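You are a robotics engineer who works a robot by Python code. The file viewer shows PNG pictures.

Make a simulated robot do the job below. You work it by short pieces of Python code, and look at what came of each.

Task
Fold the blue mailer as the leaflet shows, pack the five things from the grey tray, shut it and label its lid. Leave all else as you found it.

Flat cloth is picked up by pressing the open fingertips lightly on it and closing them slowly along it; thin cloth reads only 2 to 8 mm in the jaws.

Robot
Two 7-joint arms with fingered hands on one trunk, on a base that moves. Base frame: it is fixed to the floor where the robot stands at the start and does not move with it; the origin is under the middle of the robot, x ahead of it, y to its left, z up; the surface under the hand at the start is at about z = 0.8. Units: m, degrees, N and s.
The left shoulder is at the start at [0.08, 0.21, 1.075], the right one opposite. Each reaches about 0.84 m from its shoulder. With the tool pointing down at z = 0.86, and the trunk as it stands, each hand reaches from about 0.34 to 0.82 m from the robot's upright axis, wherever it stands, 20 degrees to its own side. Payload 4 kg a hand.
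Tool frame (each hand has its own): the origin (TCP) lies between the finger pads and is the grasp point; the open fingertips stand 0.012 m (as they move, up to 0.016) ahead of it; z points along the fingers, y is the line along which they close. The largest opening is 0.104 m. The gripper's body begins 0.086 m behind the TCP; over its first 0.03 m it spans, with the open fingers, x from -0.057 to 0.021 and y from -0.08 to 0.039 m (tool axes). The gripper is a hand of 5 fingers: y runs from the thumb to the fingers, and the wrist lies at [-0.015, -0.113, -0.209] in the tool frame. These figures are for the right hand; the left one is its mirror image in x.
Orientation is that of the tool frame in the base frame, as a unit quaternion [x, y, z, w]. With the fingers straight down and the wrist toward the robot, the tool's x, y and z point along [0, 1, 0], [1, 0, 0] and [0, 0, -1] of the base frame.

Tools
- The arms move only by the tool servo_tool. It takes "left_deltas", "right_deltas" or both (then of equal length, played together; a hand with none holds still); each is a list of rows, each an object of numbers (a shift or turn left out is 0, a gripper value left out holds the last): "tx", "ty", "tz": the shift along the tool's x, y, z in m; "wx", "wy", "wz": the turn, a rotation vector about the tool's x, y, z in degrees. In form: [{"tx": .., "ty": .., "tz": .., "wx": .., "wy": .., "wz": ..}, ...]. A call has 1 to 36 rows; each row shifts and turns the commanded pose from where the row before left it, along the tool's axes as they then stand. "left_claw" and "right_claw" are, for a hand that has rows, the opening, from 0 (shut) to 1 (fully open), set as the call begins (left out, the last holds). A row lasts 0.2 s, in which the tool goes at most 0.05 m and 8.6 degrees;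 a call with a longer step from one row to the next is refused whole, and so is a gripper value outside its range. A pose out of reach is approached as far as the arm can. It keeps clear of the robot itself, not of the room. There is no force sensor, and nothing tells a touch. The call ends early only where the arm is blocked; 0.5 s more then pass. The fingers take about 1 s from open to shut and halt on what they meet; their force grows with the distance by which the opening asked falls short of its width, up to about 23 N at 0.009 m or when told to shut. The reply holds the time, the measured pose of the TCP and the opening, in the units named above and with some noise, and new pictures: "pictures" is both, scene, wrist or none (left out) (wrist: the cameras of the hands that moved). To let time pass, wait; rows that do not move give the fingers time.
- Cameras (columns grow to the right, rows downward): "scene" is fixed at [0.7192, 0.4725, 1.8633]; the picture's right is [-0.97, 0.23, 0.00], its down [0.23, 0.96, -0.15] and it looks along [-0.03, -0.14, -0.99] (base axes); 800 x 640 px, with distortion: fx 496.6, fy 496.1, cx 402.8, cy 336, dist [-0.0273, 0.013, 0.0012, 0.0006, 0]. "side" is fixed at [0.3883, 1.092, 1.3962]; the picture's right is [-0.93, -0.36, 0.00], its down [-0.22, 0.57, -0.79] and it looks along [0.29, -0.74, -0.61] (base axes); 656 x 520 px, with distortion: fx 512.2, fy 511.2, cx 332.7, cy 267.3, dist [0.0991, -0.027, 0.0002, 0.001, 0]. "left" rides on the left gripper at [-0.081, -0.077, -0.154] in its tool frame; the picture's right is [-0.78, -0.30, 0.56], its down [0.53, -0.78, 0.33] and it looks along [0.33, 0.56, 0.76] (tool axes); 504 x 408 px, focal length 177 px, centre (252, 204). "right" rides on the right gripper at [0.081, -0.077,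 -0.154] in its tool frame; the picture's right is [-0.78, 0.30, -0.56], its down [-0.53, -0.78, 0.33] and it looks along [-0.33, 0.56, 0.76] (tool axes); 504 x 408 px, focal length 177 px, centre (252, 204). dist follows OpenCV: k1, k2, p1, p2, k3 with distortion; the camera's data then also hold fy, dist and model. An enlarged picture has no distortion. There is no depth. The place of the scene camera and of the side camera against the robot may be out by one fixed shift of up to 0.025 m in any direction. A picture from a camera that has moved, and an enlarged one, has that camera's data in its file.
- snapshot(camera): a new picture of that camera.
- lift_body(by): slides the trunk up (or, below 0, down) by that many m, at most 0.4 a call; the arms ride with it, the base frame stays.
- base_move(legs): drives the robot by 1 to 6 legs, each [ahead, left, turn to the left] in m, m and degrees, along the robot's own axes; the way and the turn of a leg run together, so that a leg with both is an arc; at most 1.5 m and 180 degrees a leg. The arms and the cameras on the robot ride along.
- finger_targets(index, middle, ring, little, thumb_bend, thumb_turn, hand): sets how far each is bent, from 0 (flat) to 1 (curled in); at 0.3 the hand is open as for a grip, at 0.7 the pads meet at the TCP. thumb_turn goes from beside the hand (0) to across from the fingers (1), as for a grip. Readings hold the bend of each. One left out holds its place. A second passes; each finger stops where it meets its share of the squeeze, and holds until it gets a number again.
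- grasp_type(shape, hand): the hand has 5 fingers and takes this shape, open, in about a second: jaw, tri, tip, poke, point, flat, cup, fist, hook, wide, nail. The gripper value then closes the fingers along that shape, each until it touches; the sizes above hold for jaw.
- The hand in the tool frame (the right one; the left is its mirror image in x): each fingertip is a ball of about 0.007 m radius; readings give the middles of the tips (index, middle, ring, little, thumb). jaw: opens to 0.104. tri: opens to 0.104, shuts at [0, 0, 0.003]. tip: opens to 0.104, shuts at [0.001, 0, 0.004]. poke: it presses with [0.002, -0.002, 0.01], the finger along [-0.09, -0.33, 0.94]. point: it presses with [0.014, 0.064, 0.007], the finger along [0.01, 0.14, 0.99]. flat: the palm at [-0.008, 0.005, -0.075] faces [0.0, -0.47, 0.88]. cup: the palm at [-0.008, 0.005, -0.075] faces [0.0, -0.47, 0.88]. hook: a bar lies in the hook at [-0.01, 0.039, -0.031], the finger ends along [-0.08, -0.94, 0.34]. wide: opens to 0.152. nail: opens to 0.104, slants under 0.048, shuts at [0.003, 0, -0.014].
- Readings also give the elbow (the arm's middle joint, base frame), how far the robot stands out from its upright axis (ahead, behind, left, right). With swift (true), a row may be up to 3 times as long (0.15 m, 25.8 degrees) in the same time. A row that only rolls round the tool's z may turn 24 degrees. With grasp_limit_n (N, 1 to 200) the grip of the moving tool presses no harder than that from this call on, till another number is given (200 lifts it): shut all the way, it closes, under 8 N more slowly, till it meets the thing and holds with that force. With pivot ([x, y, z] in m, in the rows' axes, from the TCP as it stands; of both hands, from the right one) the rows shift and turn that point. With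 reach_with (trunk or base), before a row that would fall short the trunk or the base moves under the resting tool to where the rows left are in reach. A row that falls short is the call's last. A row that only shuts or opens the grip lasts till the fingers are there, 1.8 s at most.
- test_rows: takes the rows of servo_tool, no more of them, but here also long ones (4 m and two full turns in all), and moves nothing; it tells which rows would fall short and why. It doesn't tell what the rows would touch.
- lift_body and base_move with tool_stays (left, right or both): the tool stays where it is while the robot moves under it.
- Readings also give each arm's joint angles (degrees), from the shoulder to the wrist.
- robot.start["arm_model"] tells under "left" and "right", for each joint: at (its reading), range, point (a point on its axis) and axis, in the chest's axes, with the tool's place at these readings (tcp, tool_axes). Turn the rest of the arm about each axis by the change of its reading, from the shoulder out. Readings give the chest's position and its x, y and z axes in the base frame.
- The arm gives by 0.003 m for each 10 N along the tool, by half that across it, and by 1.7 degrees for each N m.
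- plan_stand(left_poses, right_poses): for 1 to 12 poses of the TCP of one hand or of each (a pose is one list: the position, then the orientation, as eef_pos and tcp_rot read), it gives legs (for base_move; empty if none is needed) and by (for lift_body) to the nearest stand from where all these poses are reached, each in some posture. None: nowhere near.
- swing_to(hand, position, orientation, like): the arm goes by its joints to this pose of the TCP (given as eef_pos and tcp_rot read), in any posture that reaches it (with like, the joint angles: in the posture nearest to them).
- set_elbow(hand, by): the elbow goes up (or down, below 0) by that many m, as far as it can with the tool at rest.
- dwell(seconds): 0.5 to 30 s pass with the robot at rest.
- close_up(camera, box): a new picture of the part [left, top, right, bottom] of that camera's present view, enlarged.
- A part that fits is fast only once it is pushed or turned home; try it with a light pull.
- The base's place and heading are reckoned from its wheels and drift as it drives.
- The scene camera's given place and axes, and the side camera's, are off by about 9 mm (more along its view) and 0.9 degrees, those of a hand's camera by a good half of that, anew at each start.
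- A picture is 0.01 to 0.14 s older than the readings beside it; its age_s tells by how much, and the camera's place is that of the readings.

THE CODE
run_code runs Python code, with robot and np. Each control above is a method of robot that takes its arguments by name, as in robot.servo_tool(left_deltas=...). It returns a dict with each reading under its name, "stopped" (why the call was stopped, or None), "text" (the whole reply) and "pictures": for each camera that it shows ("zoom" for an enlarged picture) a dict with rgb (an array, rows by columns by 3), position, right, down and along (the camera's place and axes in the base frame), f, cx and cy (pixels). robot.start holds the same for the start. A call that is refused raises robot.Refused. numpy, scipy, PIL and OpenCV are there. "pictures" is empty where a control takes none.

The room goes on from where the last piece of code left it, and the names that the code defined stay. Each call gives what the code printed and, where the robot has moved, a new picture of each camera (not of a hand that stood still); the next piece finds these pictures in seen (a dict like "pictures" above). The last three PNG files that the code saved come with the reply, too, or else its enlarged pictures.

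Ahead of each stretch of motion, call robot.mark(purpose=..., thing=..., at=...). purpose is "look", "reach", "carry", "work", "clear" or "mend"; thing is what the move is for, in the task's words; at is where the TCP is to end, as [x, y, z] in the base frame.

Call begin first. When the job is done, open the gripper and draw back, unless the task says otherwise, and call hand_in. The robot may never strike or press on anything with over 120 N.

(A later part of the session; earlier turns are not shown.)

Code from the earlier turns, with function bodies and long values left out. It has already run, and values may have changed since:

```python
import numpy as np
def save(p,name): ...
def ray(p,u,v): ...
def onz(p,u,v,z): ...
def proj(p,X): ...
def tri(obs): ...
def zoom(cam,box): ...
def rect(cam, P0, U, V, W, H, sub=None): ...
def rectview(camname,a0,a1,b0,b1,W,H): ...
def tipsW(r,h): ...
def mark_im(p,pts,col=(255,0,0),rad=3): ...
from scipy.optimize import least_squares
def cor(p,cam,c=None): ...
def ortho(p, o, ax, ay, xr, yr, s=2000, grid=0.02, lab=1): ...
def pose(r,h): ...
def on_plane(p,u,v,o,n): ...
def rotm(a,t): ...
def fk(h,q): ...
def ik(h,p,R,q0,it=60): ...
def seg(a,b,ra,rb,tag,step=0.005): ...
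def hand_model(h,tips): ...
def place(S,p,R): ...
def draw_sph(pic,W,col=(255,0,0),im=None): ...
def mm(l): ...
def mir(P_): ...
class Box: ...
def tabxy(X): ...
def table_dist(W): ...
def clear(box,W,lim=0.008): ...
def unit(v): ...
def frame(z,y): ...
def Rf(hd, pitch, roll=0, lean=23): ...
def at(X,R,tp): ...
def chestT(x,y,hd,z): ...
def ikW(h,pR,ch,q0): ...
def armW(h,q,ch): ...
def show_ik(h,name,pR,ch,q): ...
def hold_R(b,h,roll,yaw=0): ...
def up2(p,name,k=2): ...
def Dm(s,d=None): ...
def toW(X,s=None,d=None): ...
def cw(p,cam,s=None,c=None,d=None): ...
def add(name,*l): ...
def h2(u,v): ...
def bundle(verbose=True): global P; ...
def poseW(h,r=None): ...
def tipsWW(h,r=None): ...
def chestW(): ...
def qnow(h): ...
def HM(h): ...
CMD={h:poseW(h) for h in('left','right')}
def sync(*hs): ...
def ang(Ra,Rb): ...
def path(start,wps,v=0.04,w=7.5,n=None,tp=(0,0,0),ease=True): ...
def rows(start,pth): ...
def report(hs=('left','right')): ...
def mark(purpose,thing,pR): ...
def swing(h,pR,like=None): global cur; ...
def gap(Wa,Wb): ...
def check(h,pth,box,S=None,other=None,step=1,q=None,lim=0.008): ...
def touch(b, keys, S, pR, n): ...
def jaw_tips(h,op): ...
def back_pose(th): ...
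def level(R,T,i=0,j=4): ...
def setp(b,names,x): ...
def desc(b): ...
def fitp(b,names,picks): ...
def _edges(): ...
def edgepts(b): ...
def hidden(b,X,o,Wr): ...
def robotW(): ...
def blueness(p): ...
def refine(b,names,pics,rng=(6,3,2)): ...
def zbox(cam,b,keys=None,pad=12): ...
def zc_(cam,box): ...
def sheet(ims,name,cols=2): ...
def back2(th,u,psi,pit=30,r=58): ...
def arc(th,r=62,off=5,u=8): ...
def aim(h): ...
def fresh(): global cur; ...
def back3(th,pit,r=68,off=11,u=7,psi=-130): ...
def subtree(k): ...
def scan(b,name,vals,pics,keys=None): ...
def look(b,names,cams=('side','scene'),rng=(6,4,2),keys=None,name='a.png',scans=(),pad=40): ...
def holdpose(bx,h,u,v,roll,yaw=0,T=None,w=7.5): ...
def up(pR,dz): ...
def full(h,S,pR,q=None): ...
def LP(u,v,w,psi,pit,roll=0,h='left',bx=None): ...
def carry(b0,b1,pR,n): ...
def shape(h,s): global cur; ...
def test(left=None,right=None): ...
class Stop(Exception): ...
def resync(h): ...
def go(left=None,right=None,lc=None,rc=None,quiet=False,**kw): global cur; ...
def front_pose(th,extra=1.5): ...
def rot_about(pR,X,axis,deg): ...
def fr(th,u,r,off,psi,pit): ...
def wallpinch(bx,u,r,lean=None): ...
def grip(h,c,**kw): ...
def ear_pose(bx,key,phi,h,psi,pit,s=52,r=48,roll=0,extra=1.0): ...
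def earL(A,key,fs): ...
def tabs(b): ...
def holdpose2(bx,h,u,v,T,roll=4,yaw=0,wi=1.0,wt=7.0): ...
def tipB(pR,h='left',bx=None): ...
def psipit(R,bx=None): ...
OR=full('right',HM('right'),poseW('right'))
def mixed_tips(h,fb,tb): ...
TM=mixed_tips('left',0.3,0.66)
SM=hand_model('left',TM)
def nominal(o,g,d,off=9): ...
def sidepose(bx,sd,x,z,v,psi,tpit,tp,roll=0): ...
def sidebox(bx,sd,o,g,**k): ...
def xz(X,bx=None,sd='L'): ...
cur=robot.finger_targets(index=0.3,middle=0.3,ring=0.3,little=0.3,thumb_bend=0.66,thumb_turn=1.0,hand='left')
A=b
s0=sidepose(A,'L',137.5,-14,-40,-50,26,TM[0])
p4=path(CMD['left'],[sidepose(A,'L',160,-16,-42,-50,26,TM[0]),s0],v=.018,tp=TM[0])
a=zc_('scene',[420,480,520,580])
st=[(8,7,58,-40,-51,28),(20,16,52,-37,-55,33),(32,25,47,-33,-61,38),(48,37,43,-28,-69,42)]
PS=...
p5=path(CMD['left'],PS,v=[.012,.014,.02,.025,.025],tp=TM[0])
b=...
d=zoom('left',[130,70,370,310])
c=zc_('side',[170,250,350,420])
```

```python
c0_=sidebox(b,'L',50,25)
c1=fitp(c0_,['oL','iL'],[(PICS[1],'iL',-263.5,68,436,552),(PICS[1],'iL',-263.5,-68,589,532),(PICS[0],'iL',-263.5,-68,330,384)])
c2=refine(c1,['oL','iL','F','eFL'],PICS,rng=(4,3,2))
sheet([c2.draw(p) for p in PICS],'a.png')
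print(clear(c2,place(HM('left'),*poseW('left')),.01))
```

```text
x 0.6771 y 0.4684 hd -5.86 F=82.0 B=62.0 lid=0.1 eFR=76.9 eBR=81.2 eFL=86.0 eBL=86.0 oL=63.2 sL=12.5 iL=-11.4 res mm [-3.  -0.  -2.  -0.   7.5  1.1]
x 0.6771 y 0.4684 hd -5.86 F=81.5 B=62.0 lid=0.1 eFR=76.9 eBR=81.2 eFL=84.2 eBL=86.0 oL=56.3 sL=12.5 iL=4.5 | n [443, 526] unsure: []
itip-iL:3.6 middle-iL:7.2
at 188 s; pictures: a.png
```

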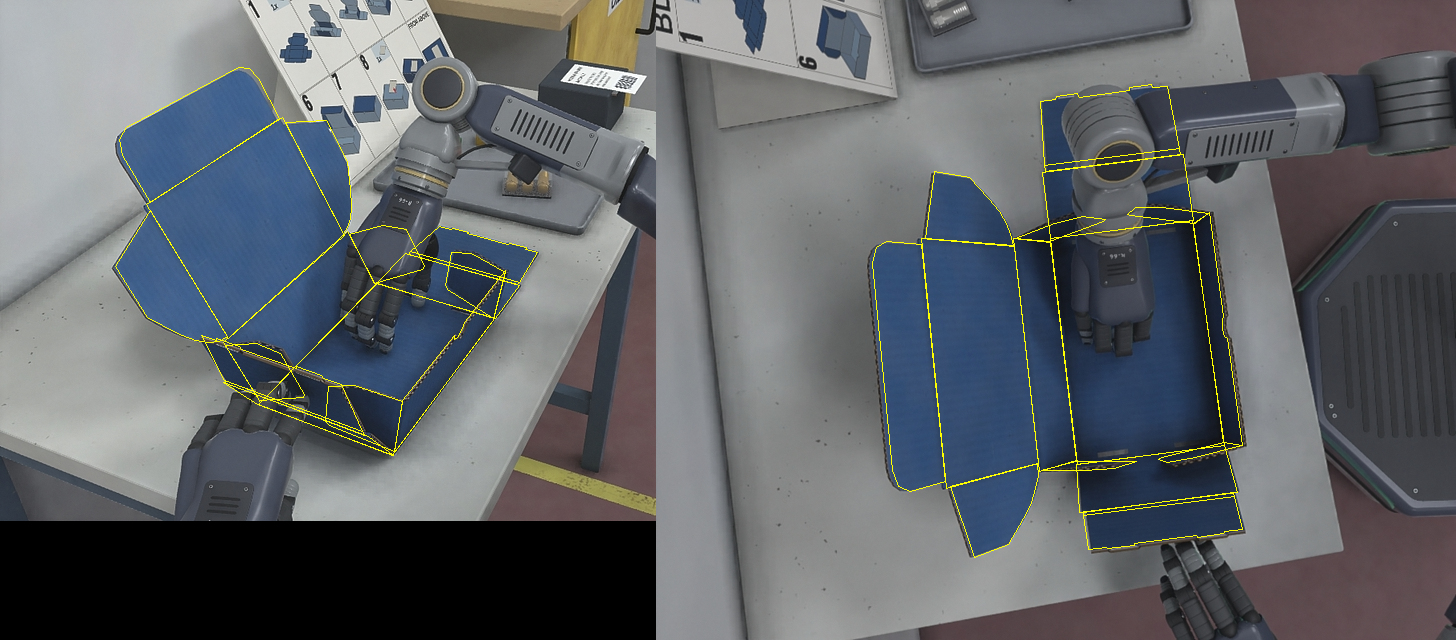

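```python
A=c2
PS=[sidepose(A,'L',25,115,-22,-79,44,TM[0]),sidepose(A,'L',-12,115,-18,-87,45,TM[0])]
for z,tp_ in[(52,45),(42,53)]: PS.append(sidepose(A,'L',10.5,z,-10,-90,tp_,TM[4]))
p6=path(CMD['left'],PS,v=[.022,.02,.014,.01],tp=TM[0])
print(len(p6));check('left',p6,None,SM,OR,step=3)
if test(left=p6):
    mark('work','blue mailer (left side wall up, roll its inner wall over)',p6[-1])
    go(left=p6)
    print(np.round(np.array(cur['left_fingertips'])*1000),cur['left_bend'])
    print([xz(t) for t in tipsWW('left')])
    b=look(sidebox(A,'L',90,90,eFL=90,eBL=90),['x','y','hd'],scans=[('B',56,90,2,['lid','tuck','flL']),('F',66,90,2,['F']),('iL',20,80,2,['iL'])])
    d=zoom('left',[170,100,350,280]);c=zc_('side',[190,240,350,380]);sheet([d['rgb'],c['rgb']],'b.png')
```

```text
9
0 [  -1   22   45   77   70 -109  -89]   (162, 'itip', 'middle')
3 [   2   30   30   67   69 -110  -89]   (107, 'middle', 'middle')
6 [   4   31   20   62   70 -106  -90]   (68, 'middle', 'middle')
8 [   6   31   14   65   68 -103  -88]   (58, 'middle', 'middle')
every row is in reach
left tcp [0.6796 0.5853 0.8565] off mm [ 0.4 -2.1  1.8] deg 0.7 open 0.0582 q [  -1   32   24   65   63 -107  -90] elbow [0.43 0.75 0.91]
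[[ -7.  60.   2.]
 [ 10.  61.   2.]
 [ 27.  60.  -1.]
 [ 44.  55. -18.]
 [  0. -13.   3.]] [0.29, 0.29, 0.3, 0.33, 0.66, 1.0]
[array([-48.1,  90.1, -16.9]), array([-49. ,  90.3,   0.4]), array([-47. ,  92.9,  16.8]), array([-32.5, 103.3,  34.1]), array([ 8.9, 44.5, -9.2])]
x 0.6769 y 0.4681 hd -5.75 F=76.0 B=66.0 lid=0.1 eFR=76.9 eBR=81.2 eFL=90.0 eBL=90.0 oL=90.0 sL=45.0 iL=20.0 | n [376, 431] unsure: []
at 190 s; pictures: scene, left, side, a.png, b.png
```

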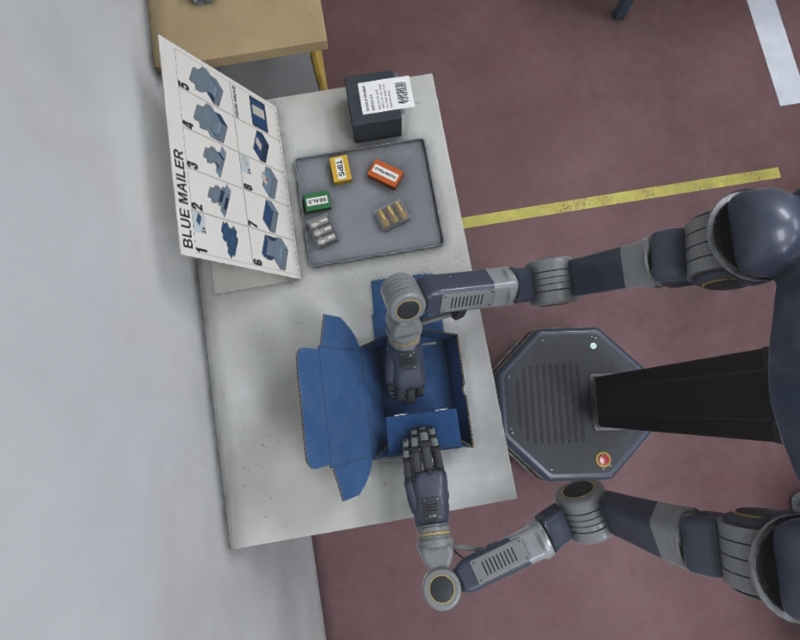

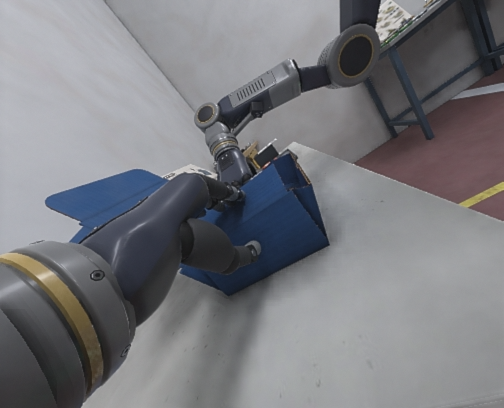

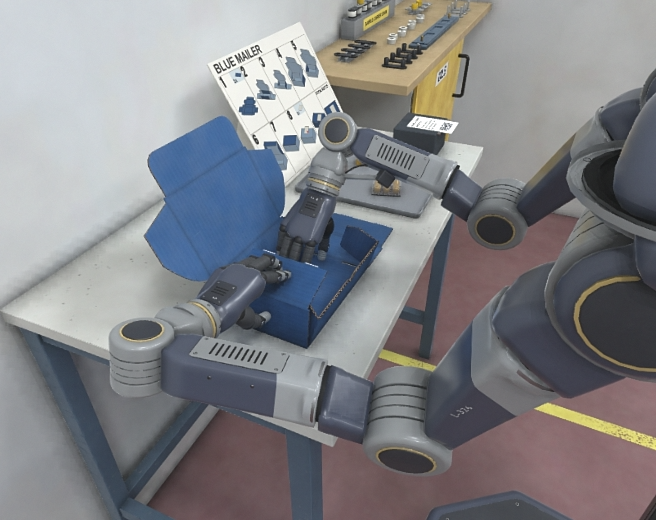

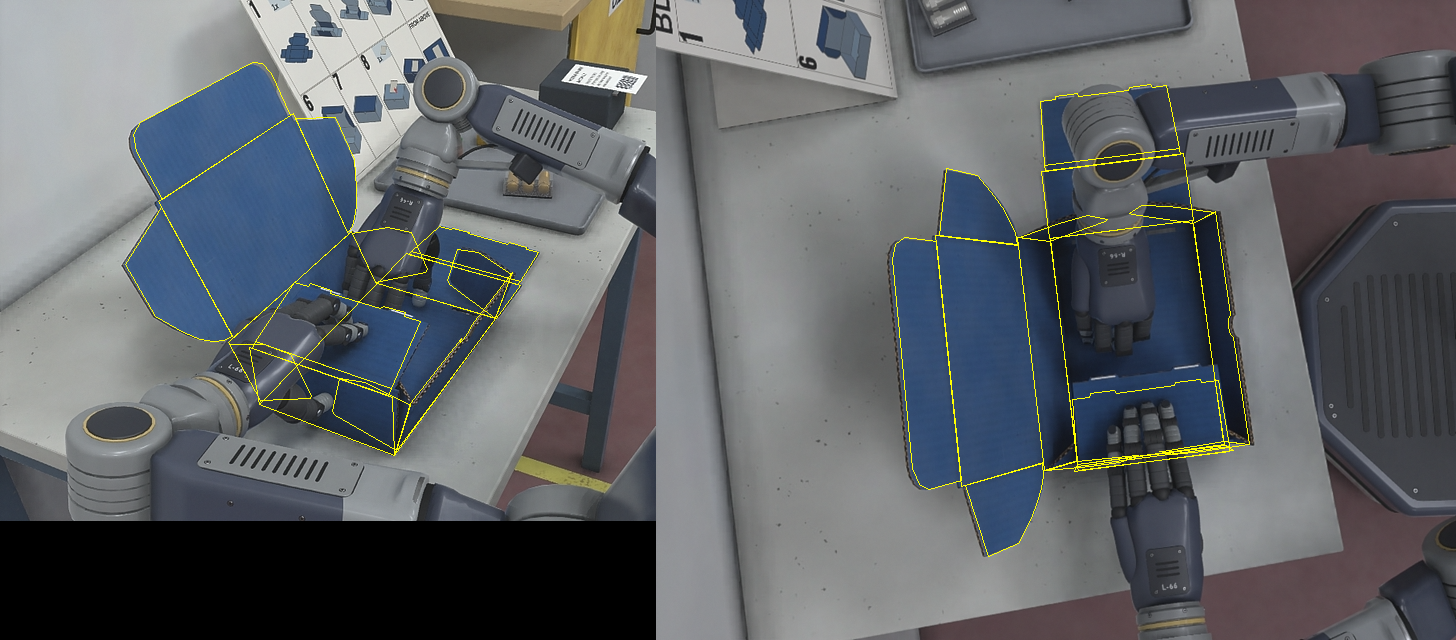

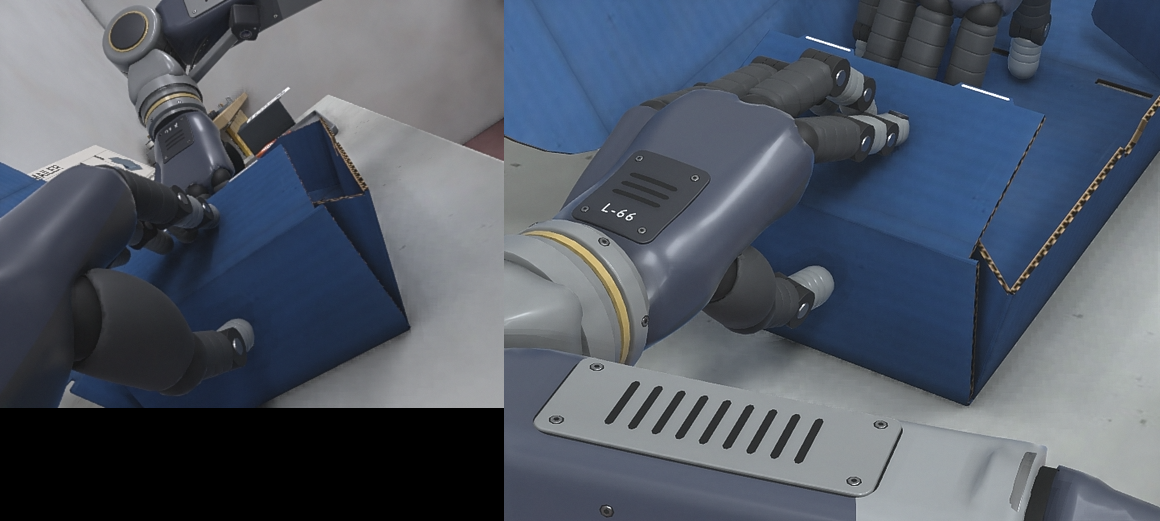

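```python
c1=fitp(b.w(iL=40),['oL','iL'],[(PICS[1],'iL',-263.5,68,417,384),(PICS[1],'iL',-263.5,-68,562,364),(PICS[0],'iL',-263.5,-68,428,322)])
c2=refine(c1,['oL','iL','F','B','eFL','eBL'],PICS,rng=(4,3,2))
a=zc_('scene',[360,400,480,470]);c=zc_('side',[270,260,340,330]);d=zoom('left',[270,140,340,210])
sheet([a['rgb'],c2.draw(a),c['rgb'],c2.draw(c),d['rgb']],'a.png',cols=2)
```

```text
x 0.6769 y 0.4681 hd -5.75 F=76.0 B=66.0 lid=0.1 eFR=76.9 eBR=81.2 eFL=90.0 eBL=90.0 oL=98.2 sL=45.0 iL=19.8 res mm [-2.1 -0.5 -2.5  0.7 -0.3 -0.1]
x 0.6769 y 0.4681 hd -5.75 F=75.6 B=65.4 lid=0.1 eFR=76.9 eBR=81.2 eFL=93.4 eBL=93.9 oL=95.7 sL=45.0 iL=21.2 | n [425, 464] unsure: []
at 190 s; pictures: a.png
```

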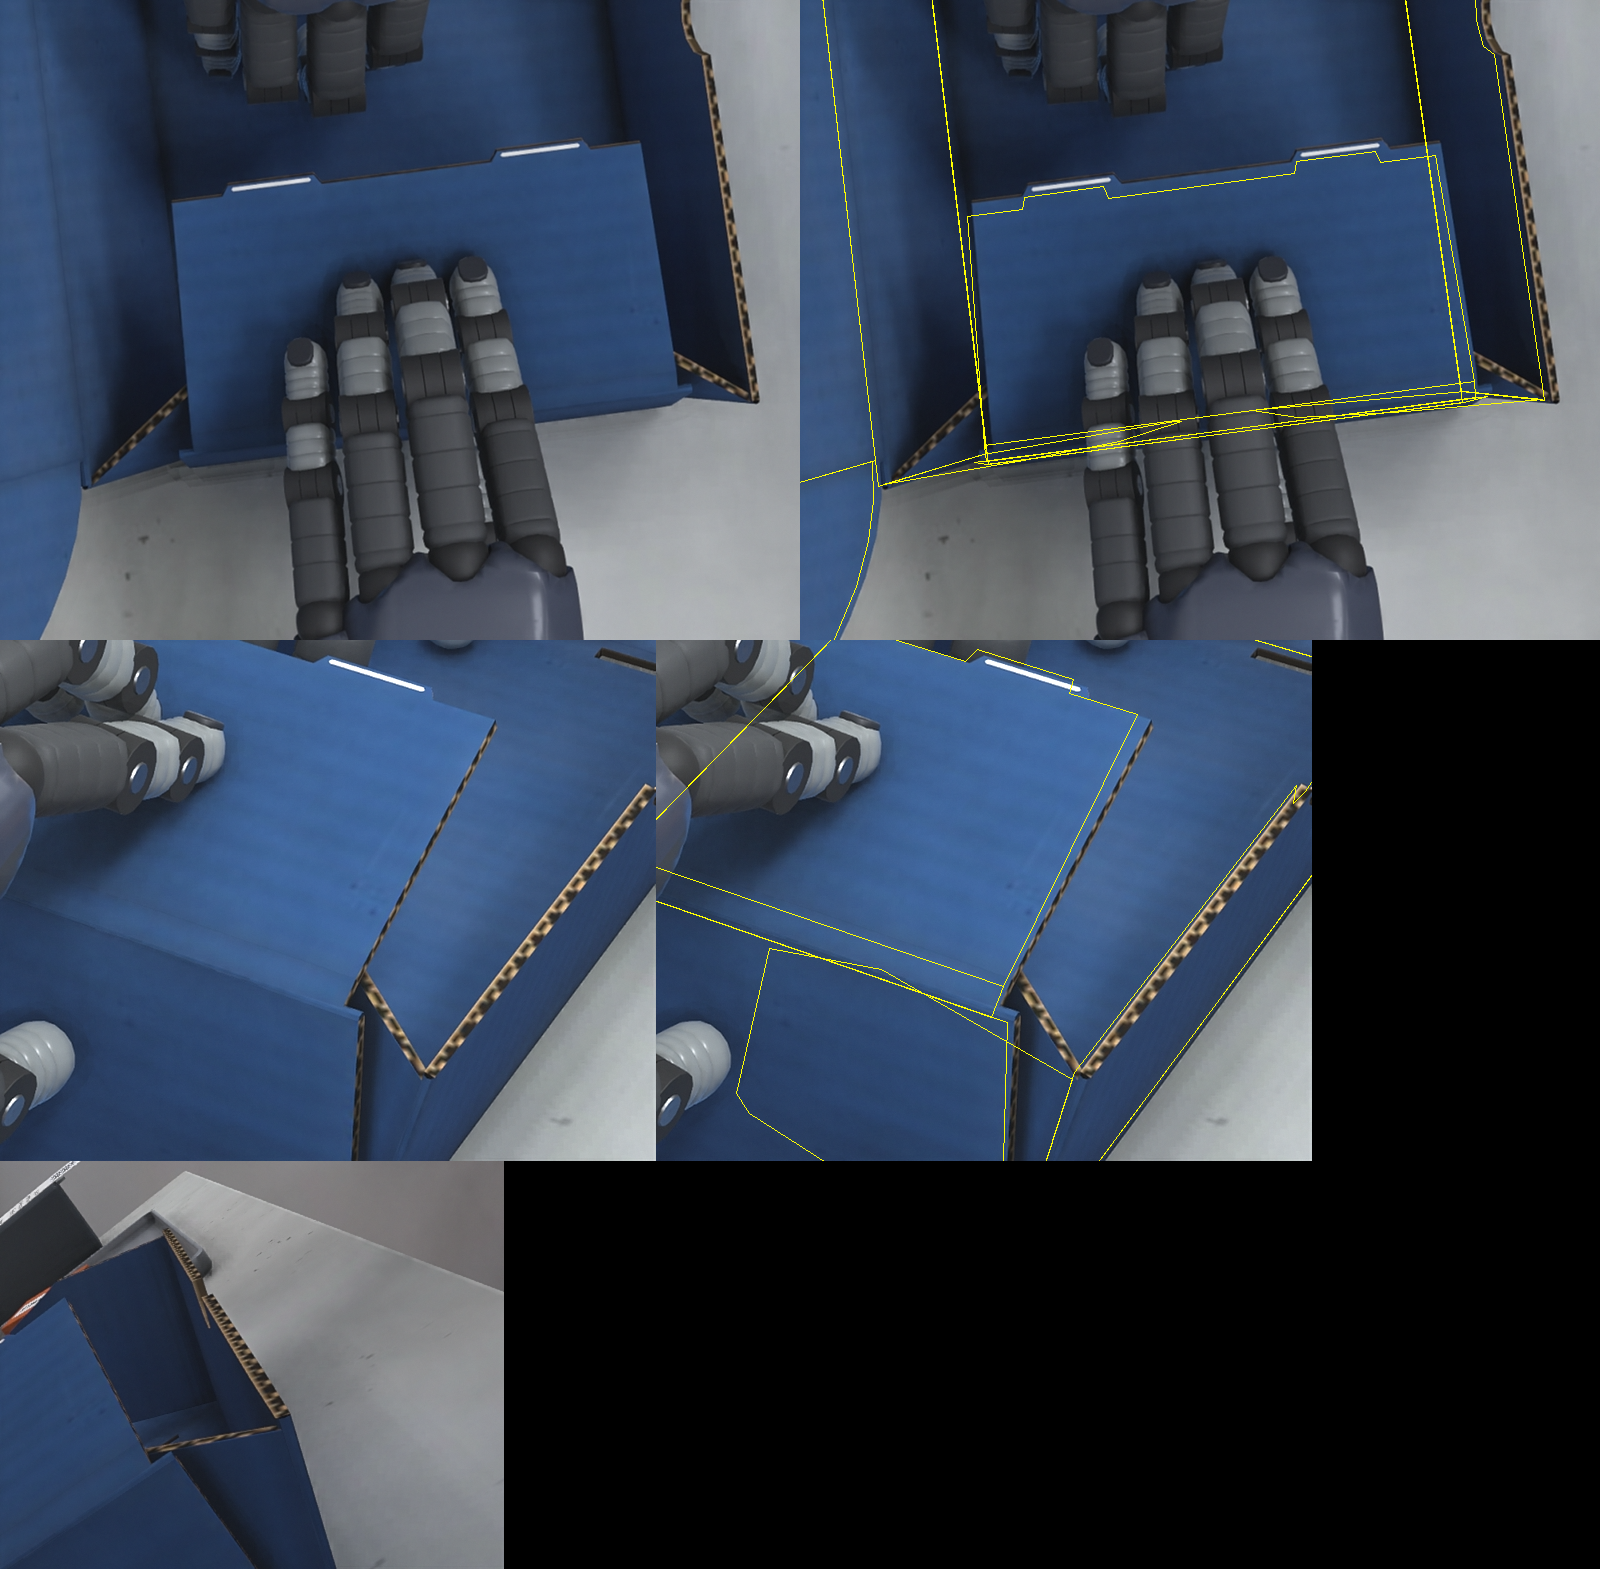

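```python
def fitn(b,names,picks,lines=()):
    def res(x):
        c=setp(b,names,x);r=[]
        for p,k,a_,b_,n,u,v in picks:
            X=c.pt(k,a_,b_,n);r+=list((proj(p,X)[0]-[u,v])*np.linalg.norm(X-p['position'])/p['f']*1000)
        for p,k,P0,P1,u,v in lines:
            X0,X1=c.pt(k,*P0),c.pt(k,*P1);q0,q1=proj(p,[X0,X1]);t=unit(q1-q0);e=np.array([u,v])-q0
            r.append((t[0]*e[1]-t[1]*e[0])*np.linalg.norm(X0-p['position'])/p['f']*1000)
        return np.r_[r,x*0.003]
    s=least_squares(res,np.zeros(len(names)),loss='soft_l1');c=setp(b,names,s.x);print(desc(c),'res mm',np.round(s.fun[:-len(names)],1));return c
c3=fitn(c2.w(eFL=120,eBL=122),['oL','sL','iL','F','B','eFL','eBL'],
 [(a,'iL',-263.5,68,-1.5,172,202),(a,'iL',-263.5,-68,-1.5,641,143),(a,'oL',-187.5,75.5,0,180,458),(a,'oL',-187.5,-75.5,0,691,390),
  (c,'iL',-263.5,-68,0,496,85),(c,'oL',-187.5,-75.5,0,362,377),(c,'F',-112.5,-145,0,428,434),(a,'F',-112.5,-145,0,754,399),(a,'B',-112.5,143,0,88,484)],
 [(c,'eFL',(-112.5,-143),(-158,-140.5),366,337),(a,'eFL',(-112.5,-143),(-158,-140.5),676,357),(a,'eBL',(-112.5,143),(-158,140.5),186,392)])
for k,sv in(('eFL',-1),('eBL',1)): print(k,xz(c3.pt(k,-158,sv*140.5)),xz(c3.pt(k,-183,sv*127.5)))
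print([xz(c3.pt('iL',u_,0,1.5)) for u_ in(-194,-204,-214,-224,-263.5)],xz(c3.pt('oL',-187.5,0)))
print(clear(c3,place(HM('left'),*poseW('left')),.01))
sheet([c3.draw(a),c3.draw(c)],'a.png')
```

```text
x 0.6769 y 0.4681 hd -5.75 F=73.7 B=66.6 lid=0.1 eFR=76.9 eBR=81.2 eFL=126.5 eBL=124.4 oL=97.2 sL=66.7 iL=0.7 res mm [-1.7  0.4 -2.5 -0.  -1.8 -0.5 -1.5 -0.2 -1.1  0.1 -1.2  0.2  0.2  0.9 -0.6  0.   0.   0.1  0.2 -0.2 -0. ]
eFL [-31.   73.1 -58.6] [-45.9  66.3 -35.6]
eBL [-29.4  75.   66.4] [-43.6  71.3  42.3]
[array([-16. ,  71.3,  -0.3]), array([-25.6,  73.9,  -0.3]), array([-35.3,  76.6,  -0.2]), array([-44.9,  79.2,  -0.2]), array([-83. ,  89.7,  -0.2])] [-9.3 70.9 -0.3]
itip-iL:-0.6 middle-iL:-0.6 ring-iL:2.4 thumb-oL:5.3
at 190 s; pictures: a.png
```

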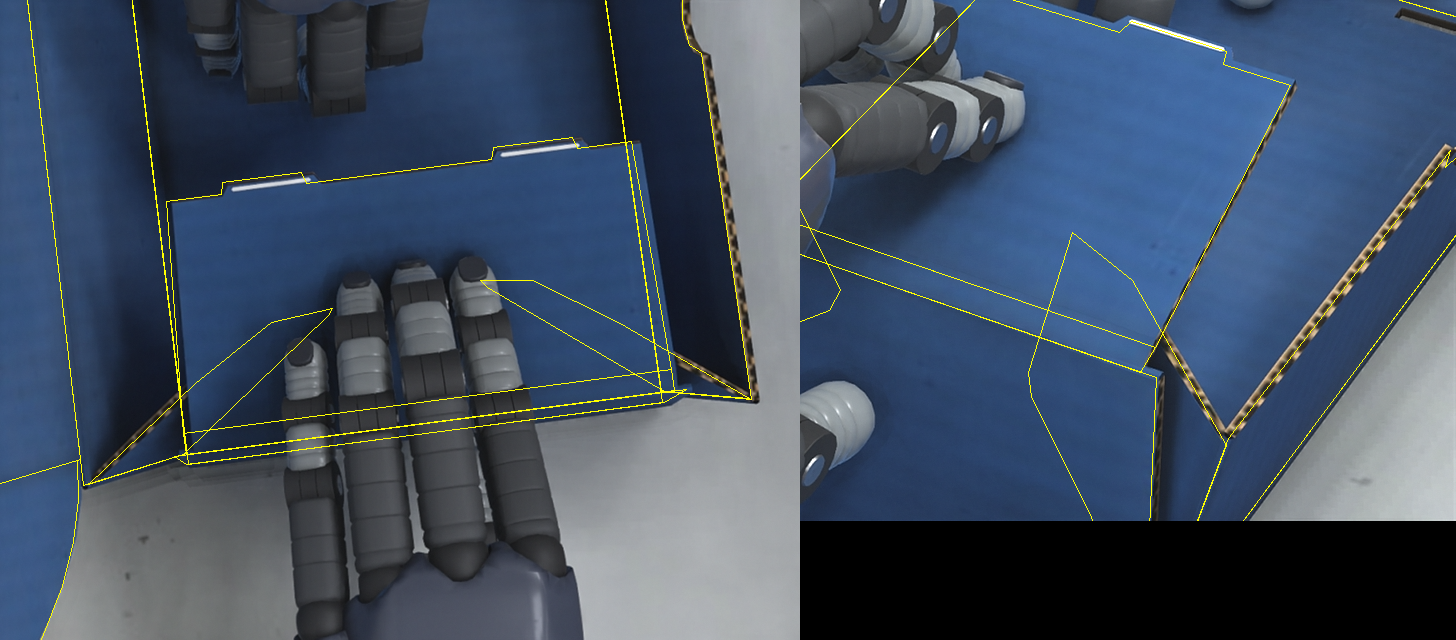

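```python
A=c3
TL=np.array(cur['left_fingertips']);print(xz(CMD['left'][0]+CMD['left'][1]@TM[0]))
tg=sidepose(A,'L',-41,69,-16,-90,57,TM[0]);print(xz(tg[0]+tg[1]@TM[4]))
p7=path(CMD['left'],[tg],v=.006,tp=TM[0])
mark('work','blue mailer (press the left ears down with the inner wall)',tg)
go(left=p7)
print([xz(t) for t in tipsWW('left')])
a=zc_('scene',[360,400,480,470]);c=zc_('side',[260,250,350,340]);d=zoom('left',[220,110,350,240])
sheet([a['rgb'],c['rgb'],d['rgb']],'a.png',cols=2)
```

```text
[-46.   86.5 -15.8]
[ 18.8  28.6 -10. ]
left tcp [0.6799 0.5914 0.8511] off mm [ 0.3 -3.2 10.4] deg 2.9 open 0.0619 q [   0   32   23   65   61 -106  -91] elbow [0.43 0.75 0.91]
[array([-44.6,  85.8, -16.5]), array([-47.7,  86. ,   0.8]), array([-42.3,  86.5,  17.2]), array([-26. ,  95.8,  34. ]), array([15.7, 39.3, -9.1])]
at 192 s; pictures: scene, left, side, a.png
```

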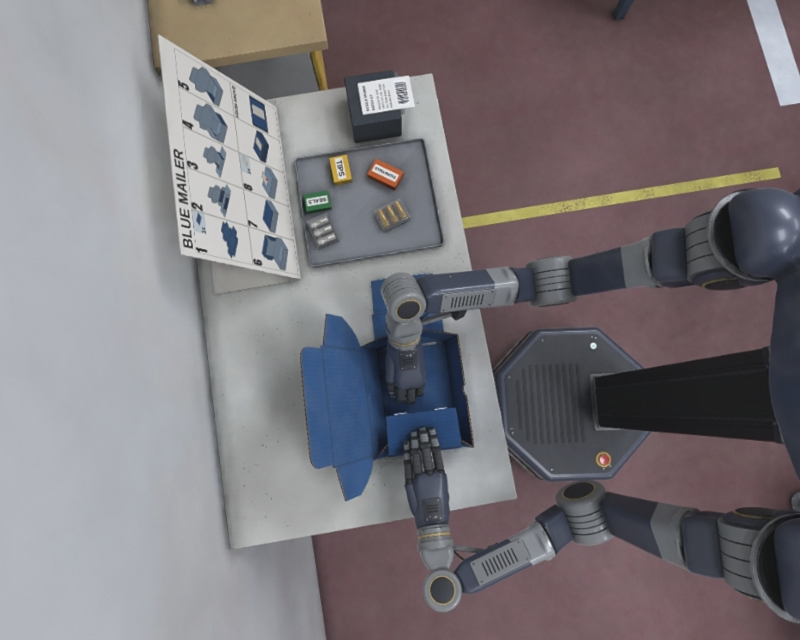

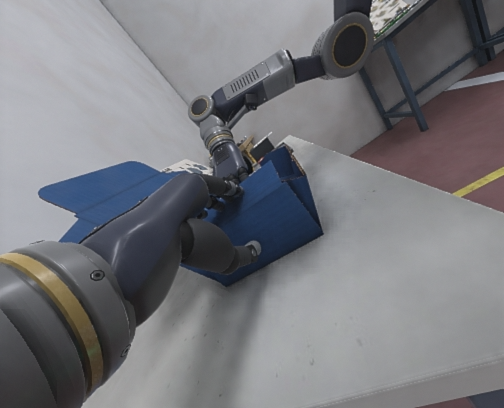

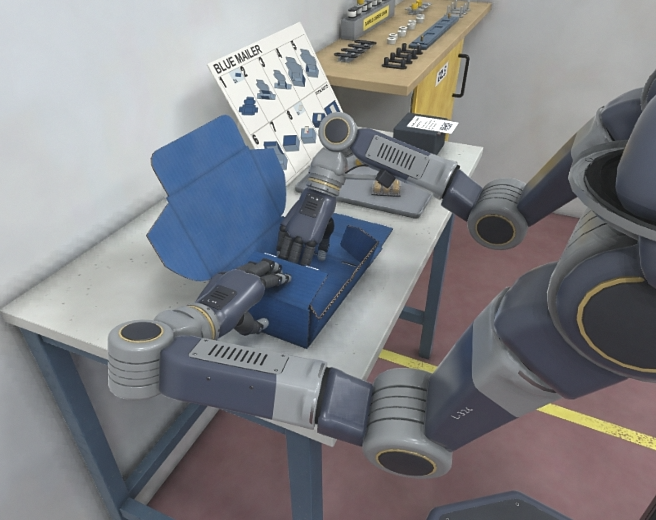

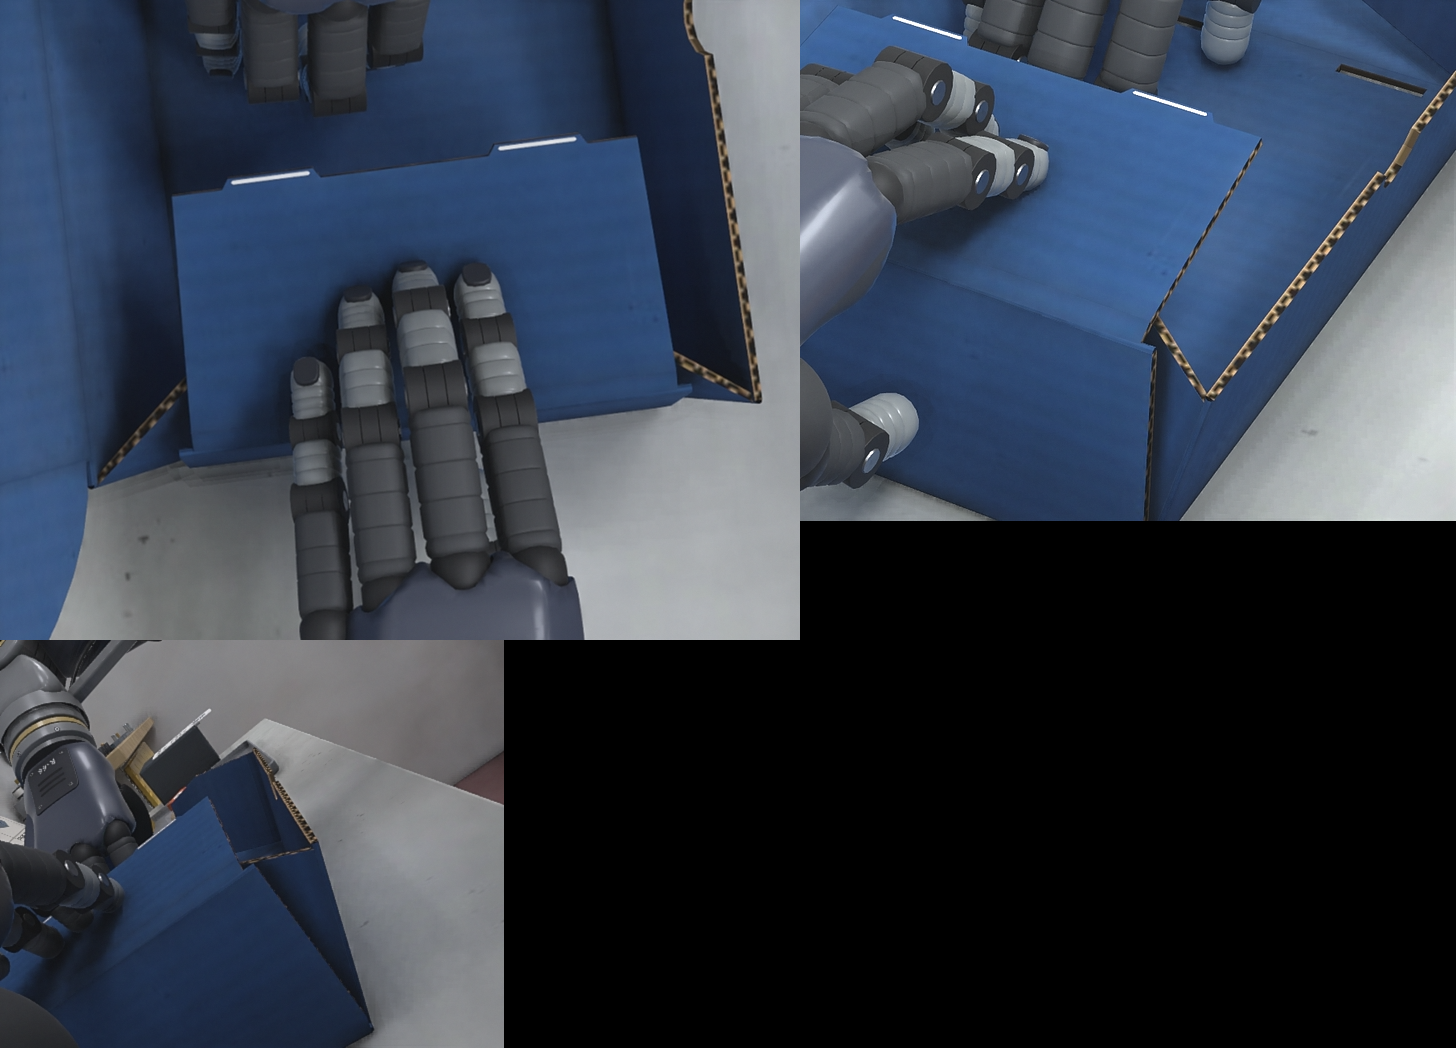

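```python
tg0=sidepose(A,'L',-43,84,-16,-90,55,TM[0]);tg=sidepose(A,'L',-33,84,-16,-90,53,TM[0]);print(xz(tg[0]+tg[1]@TM[4]))
p7=path(CMD['left'],[tg0,tg],v=[.008,.004],tp=TM[0])
mark('mend','blue mailer (ease the left wall back to upright)',tg)
go(left=p7)
print([xz(t) for t in tipsWW('left')])
a=zc_('scene',[360,400,480,470]);c=zc_('side',[260,250,350,340]);d=zoom('left',[220,110,350,240])
sheet([a['rgb'],c['rgb'],d['rgb']],'a.png',cols=2)
```

```text
[ 23.9  39.5 -10. ]
left tcp [0.6789 0.5982 0.8554] off mm [-1.3 -2.1  3.2] deg 1.1 open 0.0552 q [   1   32   24   64   63 -108  -91] elbow [0.43 0.76 0.91]
[array([-32.2,  87. , -17.7]), array([-35.3,  87. ,  -0.2]), array([-33.6,  90.5,  16.9]), array([-18.8, 100.7,  33.4]), array([ 21.6,  43.6, -12.4])]
at 193 s; pictures: scene, left, side, a.png
```

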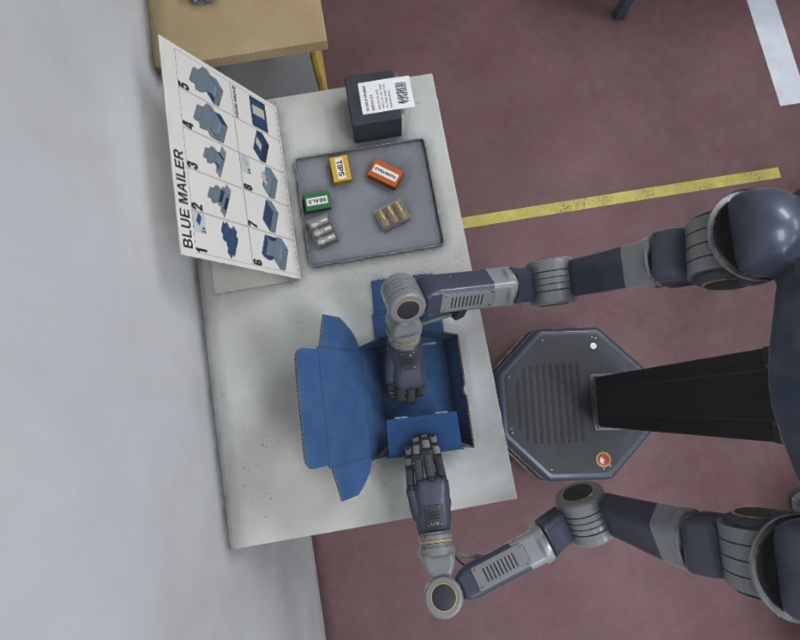

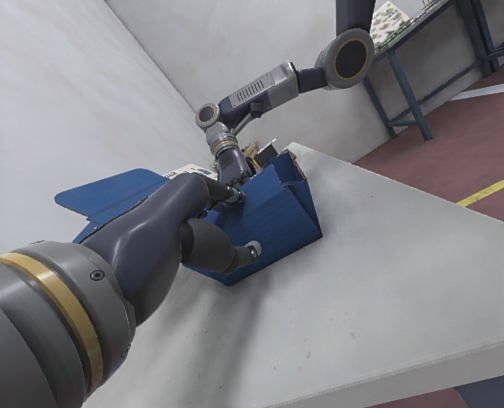

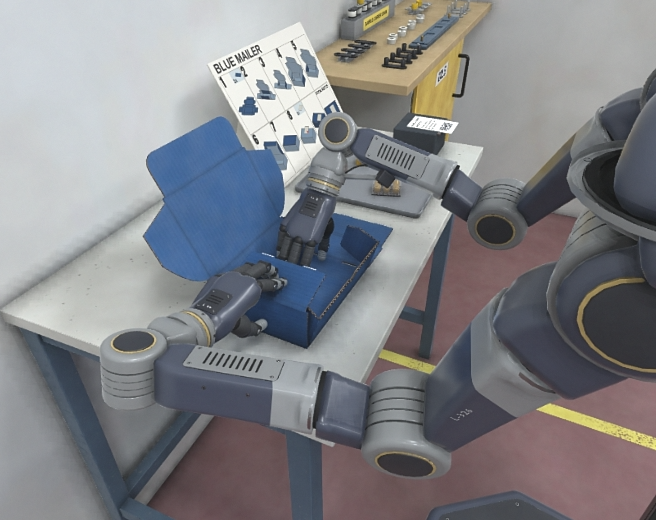

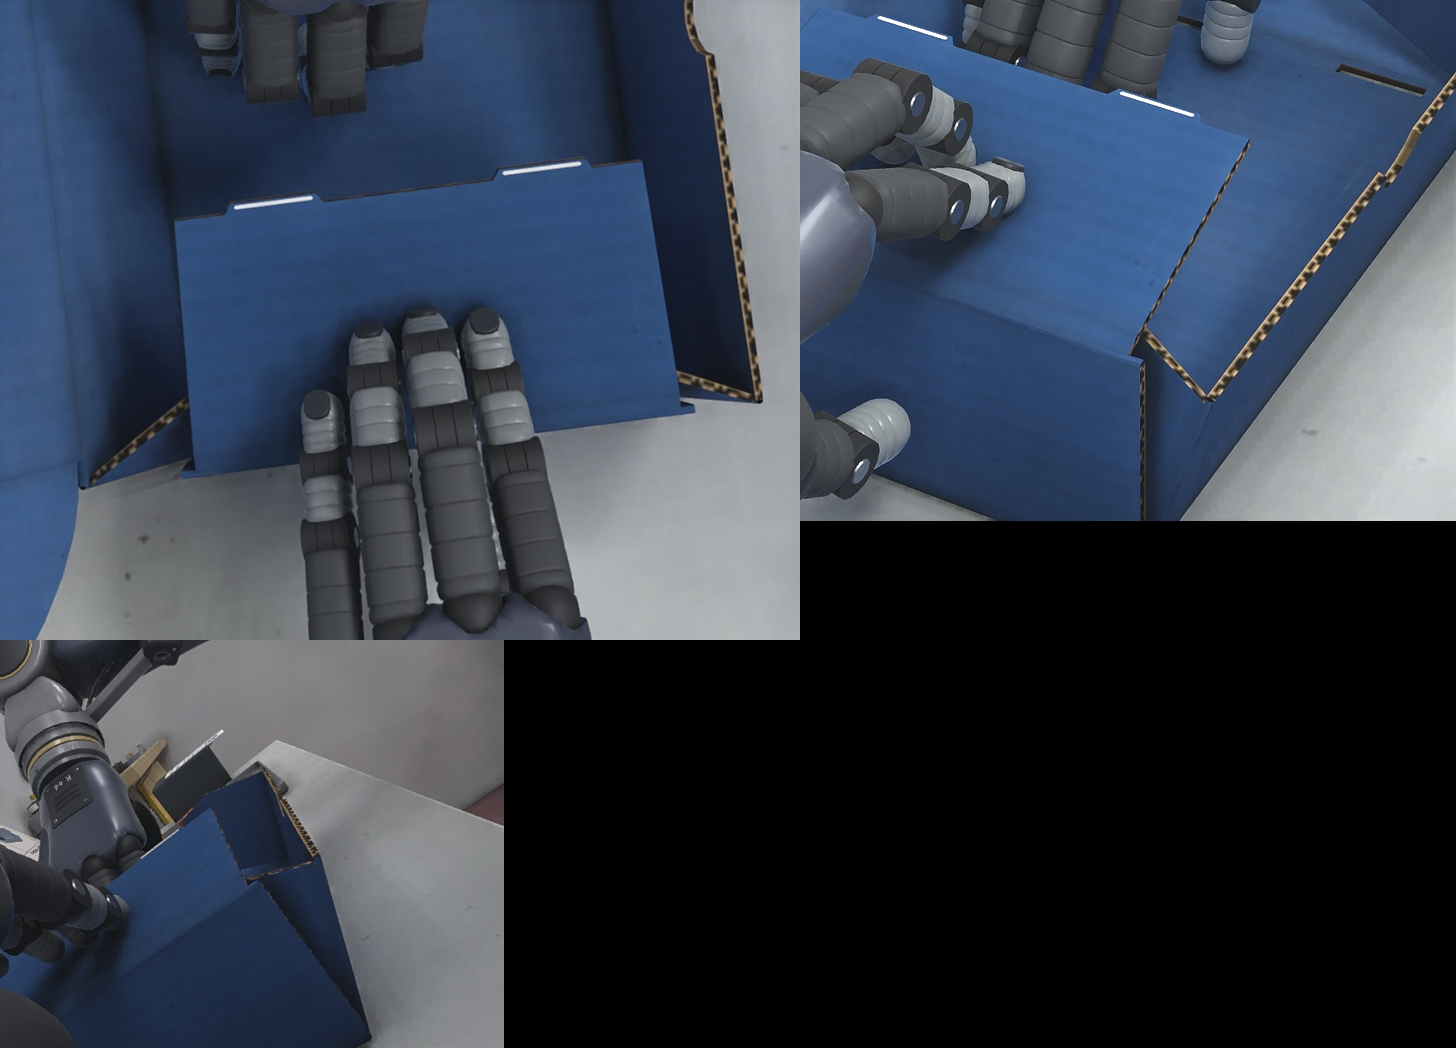

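```python
A.x-=0.0012
c3=fitn(A,['oL','sL','iL','F','B','eFL','eBL'],
 [(a,'iL',-263.5,68,-1.5,175,221),(a,'iL',-263.5,-68,-1.5,642,162),(a,'oL',-187.5,75.5,0,183,473),(a,'oL',-187.5,-75.5,0,694,408),
  (c,'iL',-263.5,-68,0,449,145),(c,'oL',-187.5,-75.5,0,342,362),(c,'F',-112.5,-145,0,408,398),(a,'F',-112.5,-145,0,757,399),(a,'B',-112.5,143,0,85,484)],
 [(c,'eFL',(-112.5,-143),(-158,-140.5),345,332),(a,'eFL',(-112.5,-143),(-158,-140.5),679,378),(a,'eBL',(-112.5,143),(-158,140.5),188,403)])
for k,sv in(('eFL',-1),('eBL',1)): print(k,xz(c3.pt(k,-158,sv*140.5)),xz(c3.pt(k,-183,sv*127.5)))
print([xz(c3.pt('iL',u_,0,1.5)) for u_ in(-194,-204,-214,-224,-263.5)],xz(c3.pt('oL',-187.5,0)))
print(clear(c3,place(HM('left'),*poseW('left')),.01))
A=c3
OL=full('left',HM('left'),poseW('left'))
def JP(bx,u,v,w,psi,tpit,tp=(0,0,0),roll=0): return at(bx.W(u,v,w),Rf(bx.hd+psi,tpit-23,roll),tp)
T4=jaw_tips('right',0.4);S4=hand_model('right',T4)
print(A.B(CMD['right'][0]),psipit(CMD['right'][1]))
for ps in(20,35,50):
    print('psi',ps)
    check('right',[JP(A,25,-108,95,ps,90,T4[4]),JP(A,25,-108,50,ps,90,T4[4]),JP(A,25,-83,52,ps,90,T4[4])],[A,A,A.w(F=91)],S4,OL)
```

```text
x 0.6757 y 0.4681 hd -5.75 F=74.0 B=64.6 lid=0.1 eFR=76.9 eBR=81.2 eFL=113.5 eBL=119.3 oL=92.9 sL=39.9 iL=36.8 res mm [-0.6  0.3 -1.1 -0.1 -0.8  0.3 -0.3 -0.3  0.  -0.1  0.5  0.6  0.4  0.4 -0.7 -0.2 -0.  -0.   0.6 -0.5  0. ]
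eFL [-21.7  74.5 -53. ] [-31.6  68.3 -27.4]
eBL [-25.8  76.2  67.3] [-38.   73.8  42. ]
[array([-8.3, 74.7, -0. ]), array([-18.2,  76.5,  -0. ]), array([-28. ,  78.3,  -0. ]), array([-37.8,  80.1,  -0. ]), array([-76.7,  87.1,  -0. ])] [-3.6 71.4 -0. ]
middle-iL:-2.9 itip-iL:-2.4 ring-iL:0.8 index-iL:10.0
[53.0374  9.2811  6.076 ] (np.float64(80.8), np.float64(67.1))
psi 20
0 [ -8  21 -15 114   6 -97   1]   (79, 'itip', 'itip')
1 [ -8  14 -15 111   5 -88  -1]  thumb-F:3.7 (74, 'index', 'itip')
2 [ -7  19 -15 106   6 -87  -1]  thumb-F:-0.9 (66, 'index', 'itip')
psi 35
0 [ -5  23 -14 112  18 -98 -13]   (72, 'itip', 'itip')
1 [ -4  16 -15 109  16 -89 -16]  thumb-F:4.1 (64, 'middle', 'itip')
2 [ -4  20 -15 104  18 -88 -16]  thumb-F:-0.6 (57, 'index', 'itip')
psi 50
0 [  -2   25  -14  108   28 -100  -26]   (65, 'middle', 'itip')
1 [ -1  19 -15 106  27 -92 -30]  itip-F:3.3 middle-iL:3.4 thumb-F:4.4 index-F:6.4 (54, 'middle', 'itip')
2 [ -1  23 -15 100  28 -91 -31]  thumb-F:-0.6 index-iL:2.6 middle-iL:3.5 (45, 'middle', 'itip')
at 193 s; pictures: none, as the robot has not moved
```

```python
tgL=sidepose(A,'L',-31,73,-16,-90,55,TM[0])
pl=path(CMD['left'],[tgL],n=2,tp=TM[0])
r0=CMD['right']
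wr=[up(r0,0.035),JP(A,62,-40,92,58,90,T4[4]),JP(A,34,-110,88,32,90,T4[4]),JP(A,30,-111,52,30,90,T4[4]),JP(A,30,-82,54,30,90,T4[4])]
pr=[r0]+path(r0,wr,v=[.03,.04,.04,.025,.009],tp=T4[4])
check('right',pr,A,S4,OL)
if test(left=pl+[pl[-1]]*(len(pr)-2),right=pr):
    mark('mend','blue mailer (stand the front wall upright)',pr[-1])
    go(left=pl,right=pr,rc=0.4)
    print([xz(t) for t in tipsWW('left')],[np.round(A.B(t),1) for t in tipsWW('right')])
    a=zc_('scene',[360,400,480,470]);c=zc_('side',[260,250,350,340]);d=zoom('left',[220,110,350,240])
    sheet([a['rgb'],c['rgb'],d['rgb']],'a.png',cols=2)
```

```text
0 [  5  42 -15  61  46 -95 -84]  itip-table:-9.2 middle-table:-8.4 thumb-base:-8.1 thumb-table:-8.1 itip-base:-7.4 middle-base:-7.4 ring-base:-6.2 (81, 'middle', 'middle')
1 [  5  43 -16  63  47 -96 -82]  itip-base:4.3 middle-base:5.1 thumb-base:5.3 itip-table:7.3 (79, 'middle', 'middle')
2 [  6  44 -16  65  48 -98 -77]   (76, 'middle', 'middle')
3 [  7  43 -17  71  48 -98 -67]   (76, 'middle', 'ring')
4 [  7  42 -17  77  46 -98 -58]   (77, 'middle', 'ring')
5 [  8  39 -18  84  44 -97 -48]   (79, 'middle', 'ring')
6 [  8  37 -19  90  41 -97 -39]   (79, 'itip', 'middle')
7 [  8  33 -21  97  36 -96 -31]   (77, 'itip', 'itip')
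8 [  8  28 -23 104  30 -96 -22]   (77, 'itip', 'itip')
9 [  7  24 -25 110  24 -96 -14]   (80, 'itip', 'itip')
10 [  6  21 -26 112  18 -94  -8]   (80, 'index', 'itip')
11 [  7  16 -27 111  15 -88  -9]  thumb-F:7.4 (75, 'middle', 'itip')
12 [  7  16 -28 110  15 -88  -9]  thumb-F:5.3 (74, 'middle', 'itip')
13 [  7  18 -28 109  16 -88  -8]  thumb-F:-2.3 (70, 'index', 'itip')
14 [  6  20 -28 106  17 -87  -8]  thumb-F:-8.1 (66, 'index', 'itip')
15 [  7  21 -28 105  17 -87  -8]  thumb-F:-1.7 (64, 'index', 'itip')
every row is in reach
left tcp [0.6803 0.6025 0.8494] off mm [ 1.  -1.   6.5] deg 1.6 open 0.0583 q [   1   32   24   65   62 -108  -92] elbow [0.43 0.76 0.91]
right tcp [0.6165 0.4584 0.8612] off mm [-0.9  0.1  1. ] deg 0.2 open 0.0434 q [ -6  20 -13 105  14 -88 -13] elbow [0.29 0.36 0.88]
[array([-31.2,  82.6, -14.6]), array([-32.7,  82. ,   3.1]), array([-30. ,  83.5,  18.9]), array([-14.6,  95.6,  34.1]), array([27.2, 38.1, -7.7])] [array([ -3.5, -37.5,  57.8]), array([ 11.2, -27.9,  57.9]), array([ 26.1, -20.3,  61.1]), array([ 37.1, -10.9,  72.9]), array([ 30.9, -85.4,  58.4])]
at 197 s; pictures: scene, right, left, side, a.png
```

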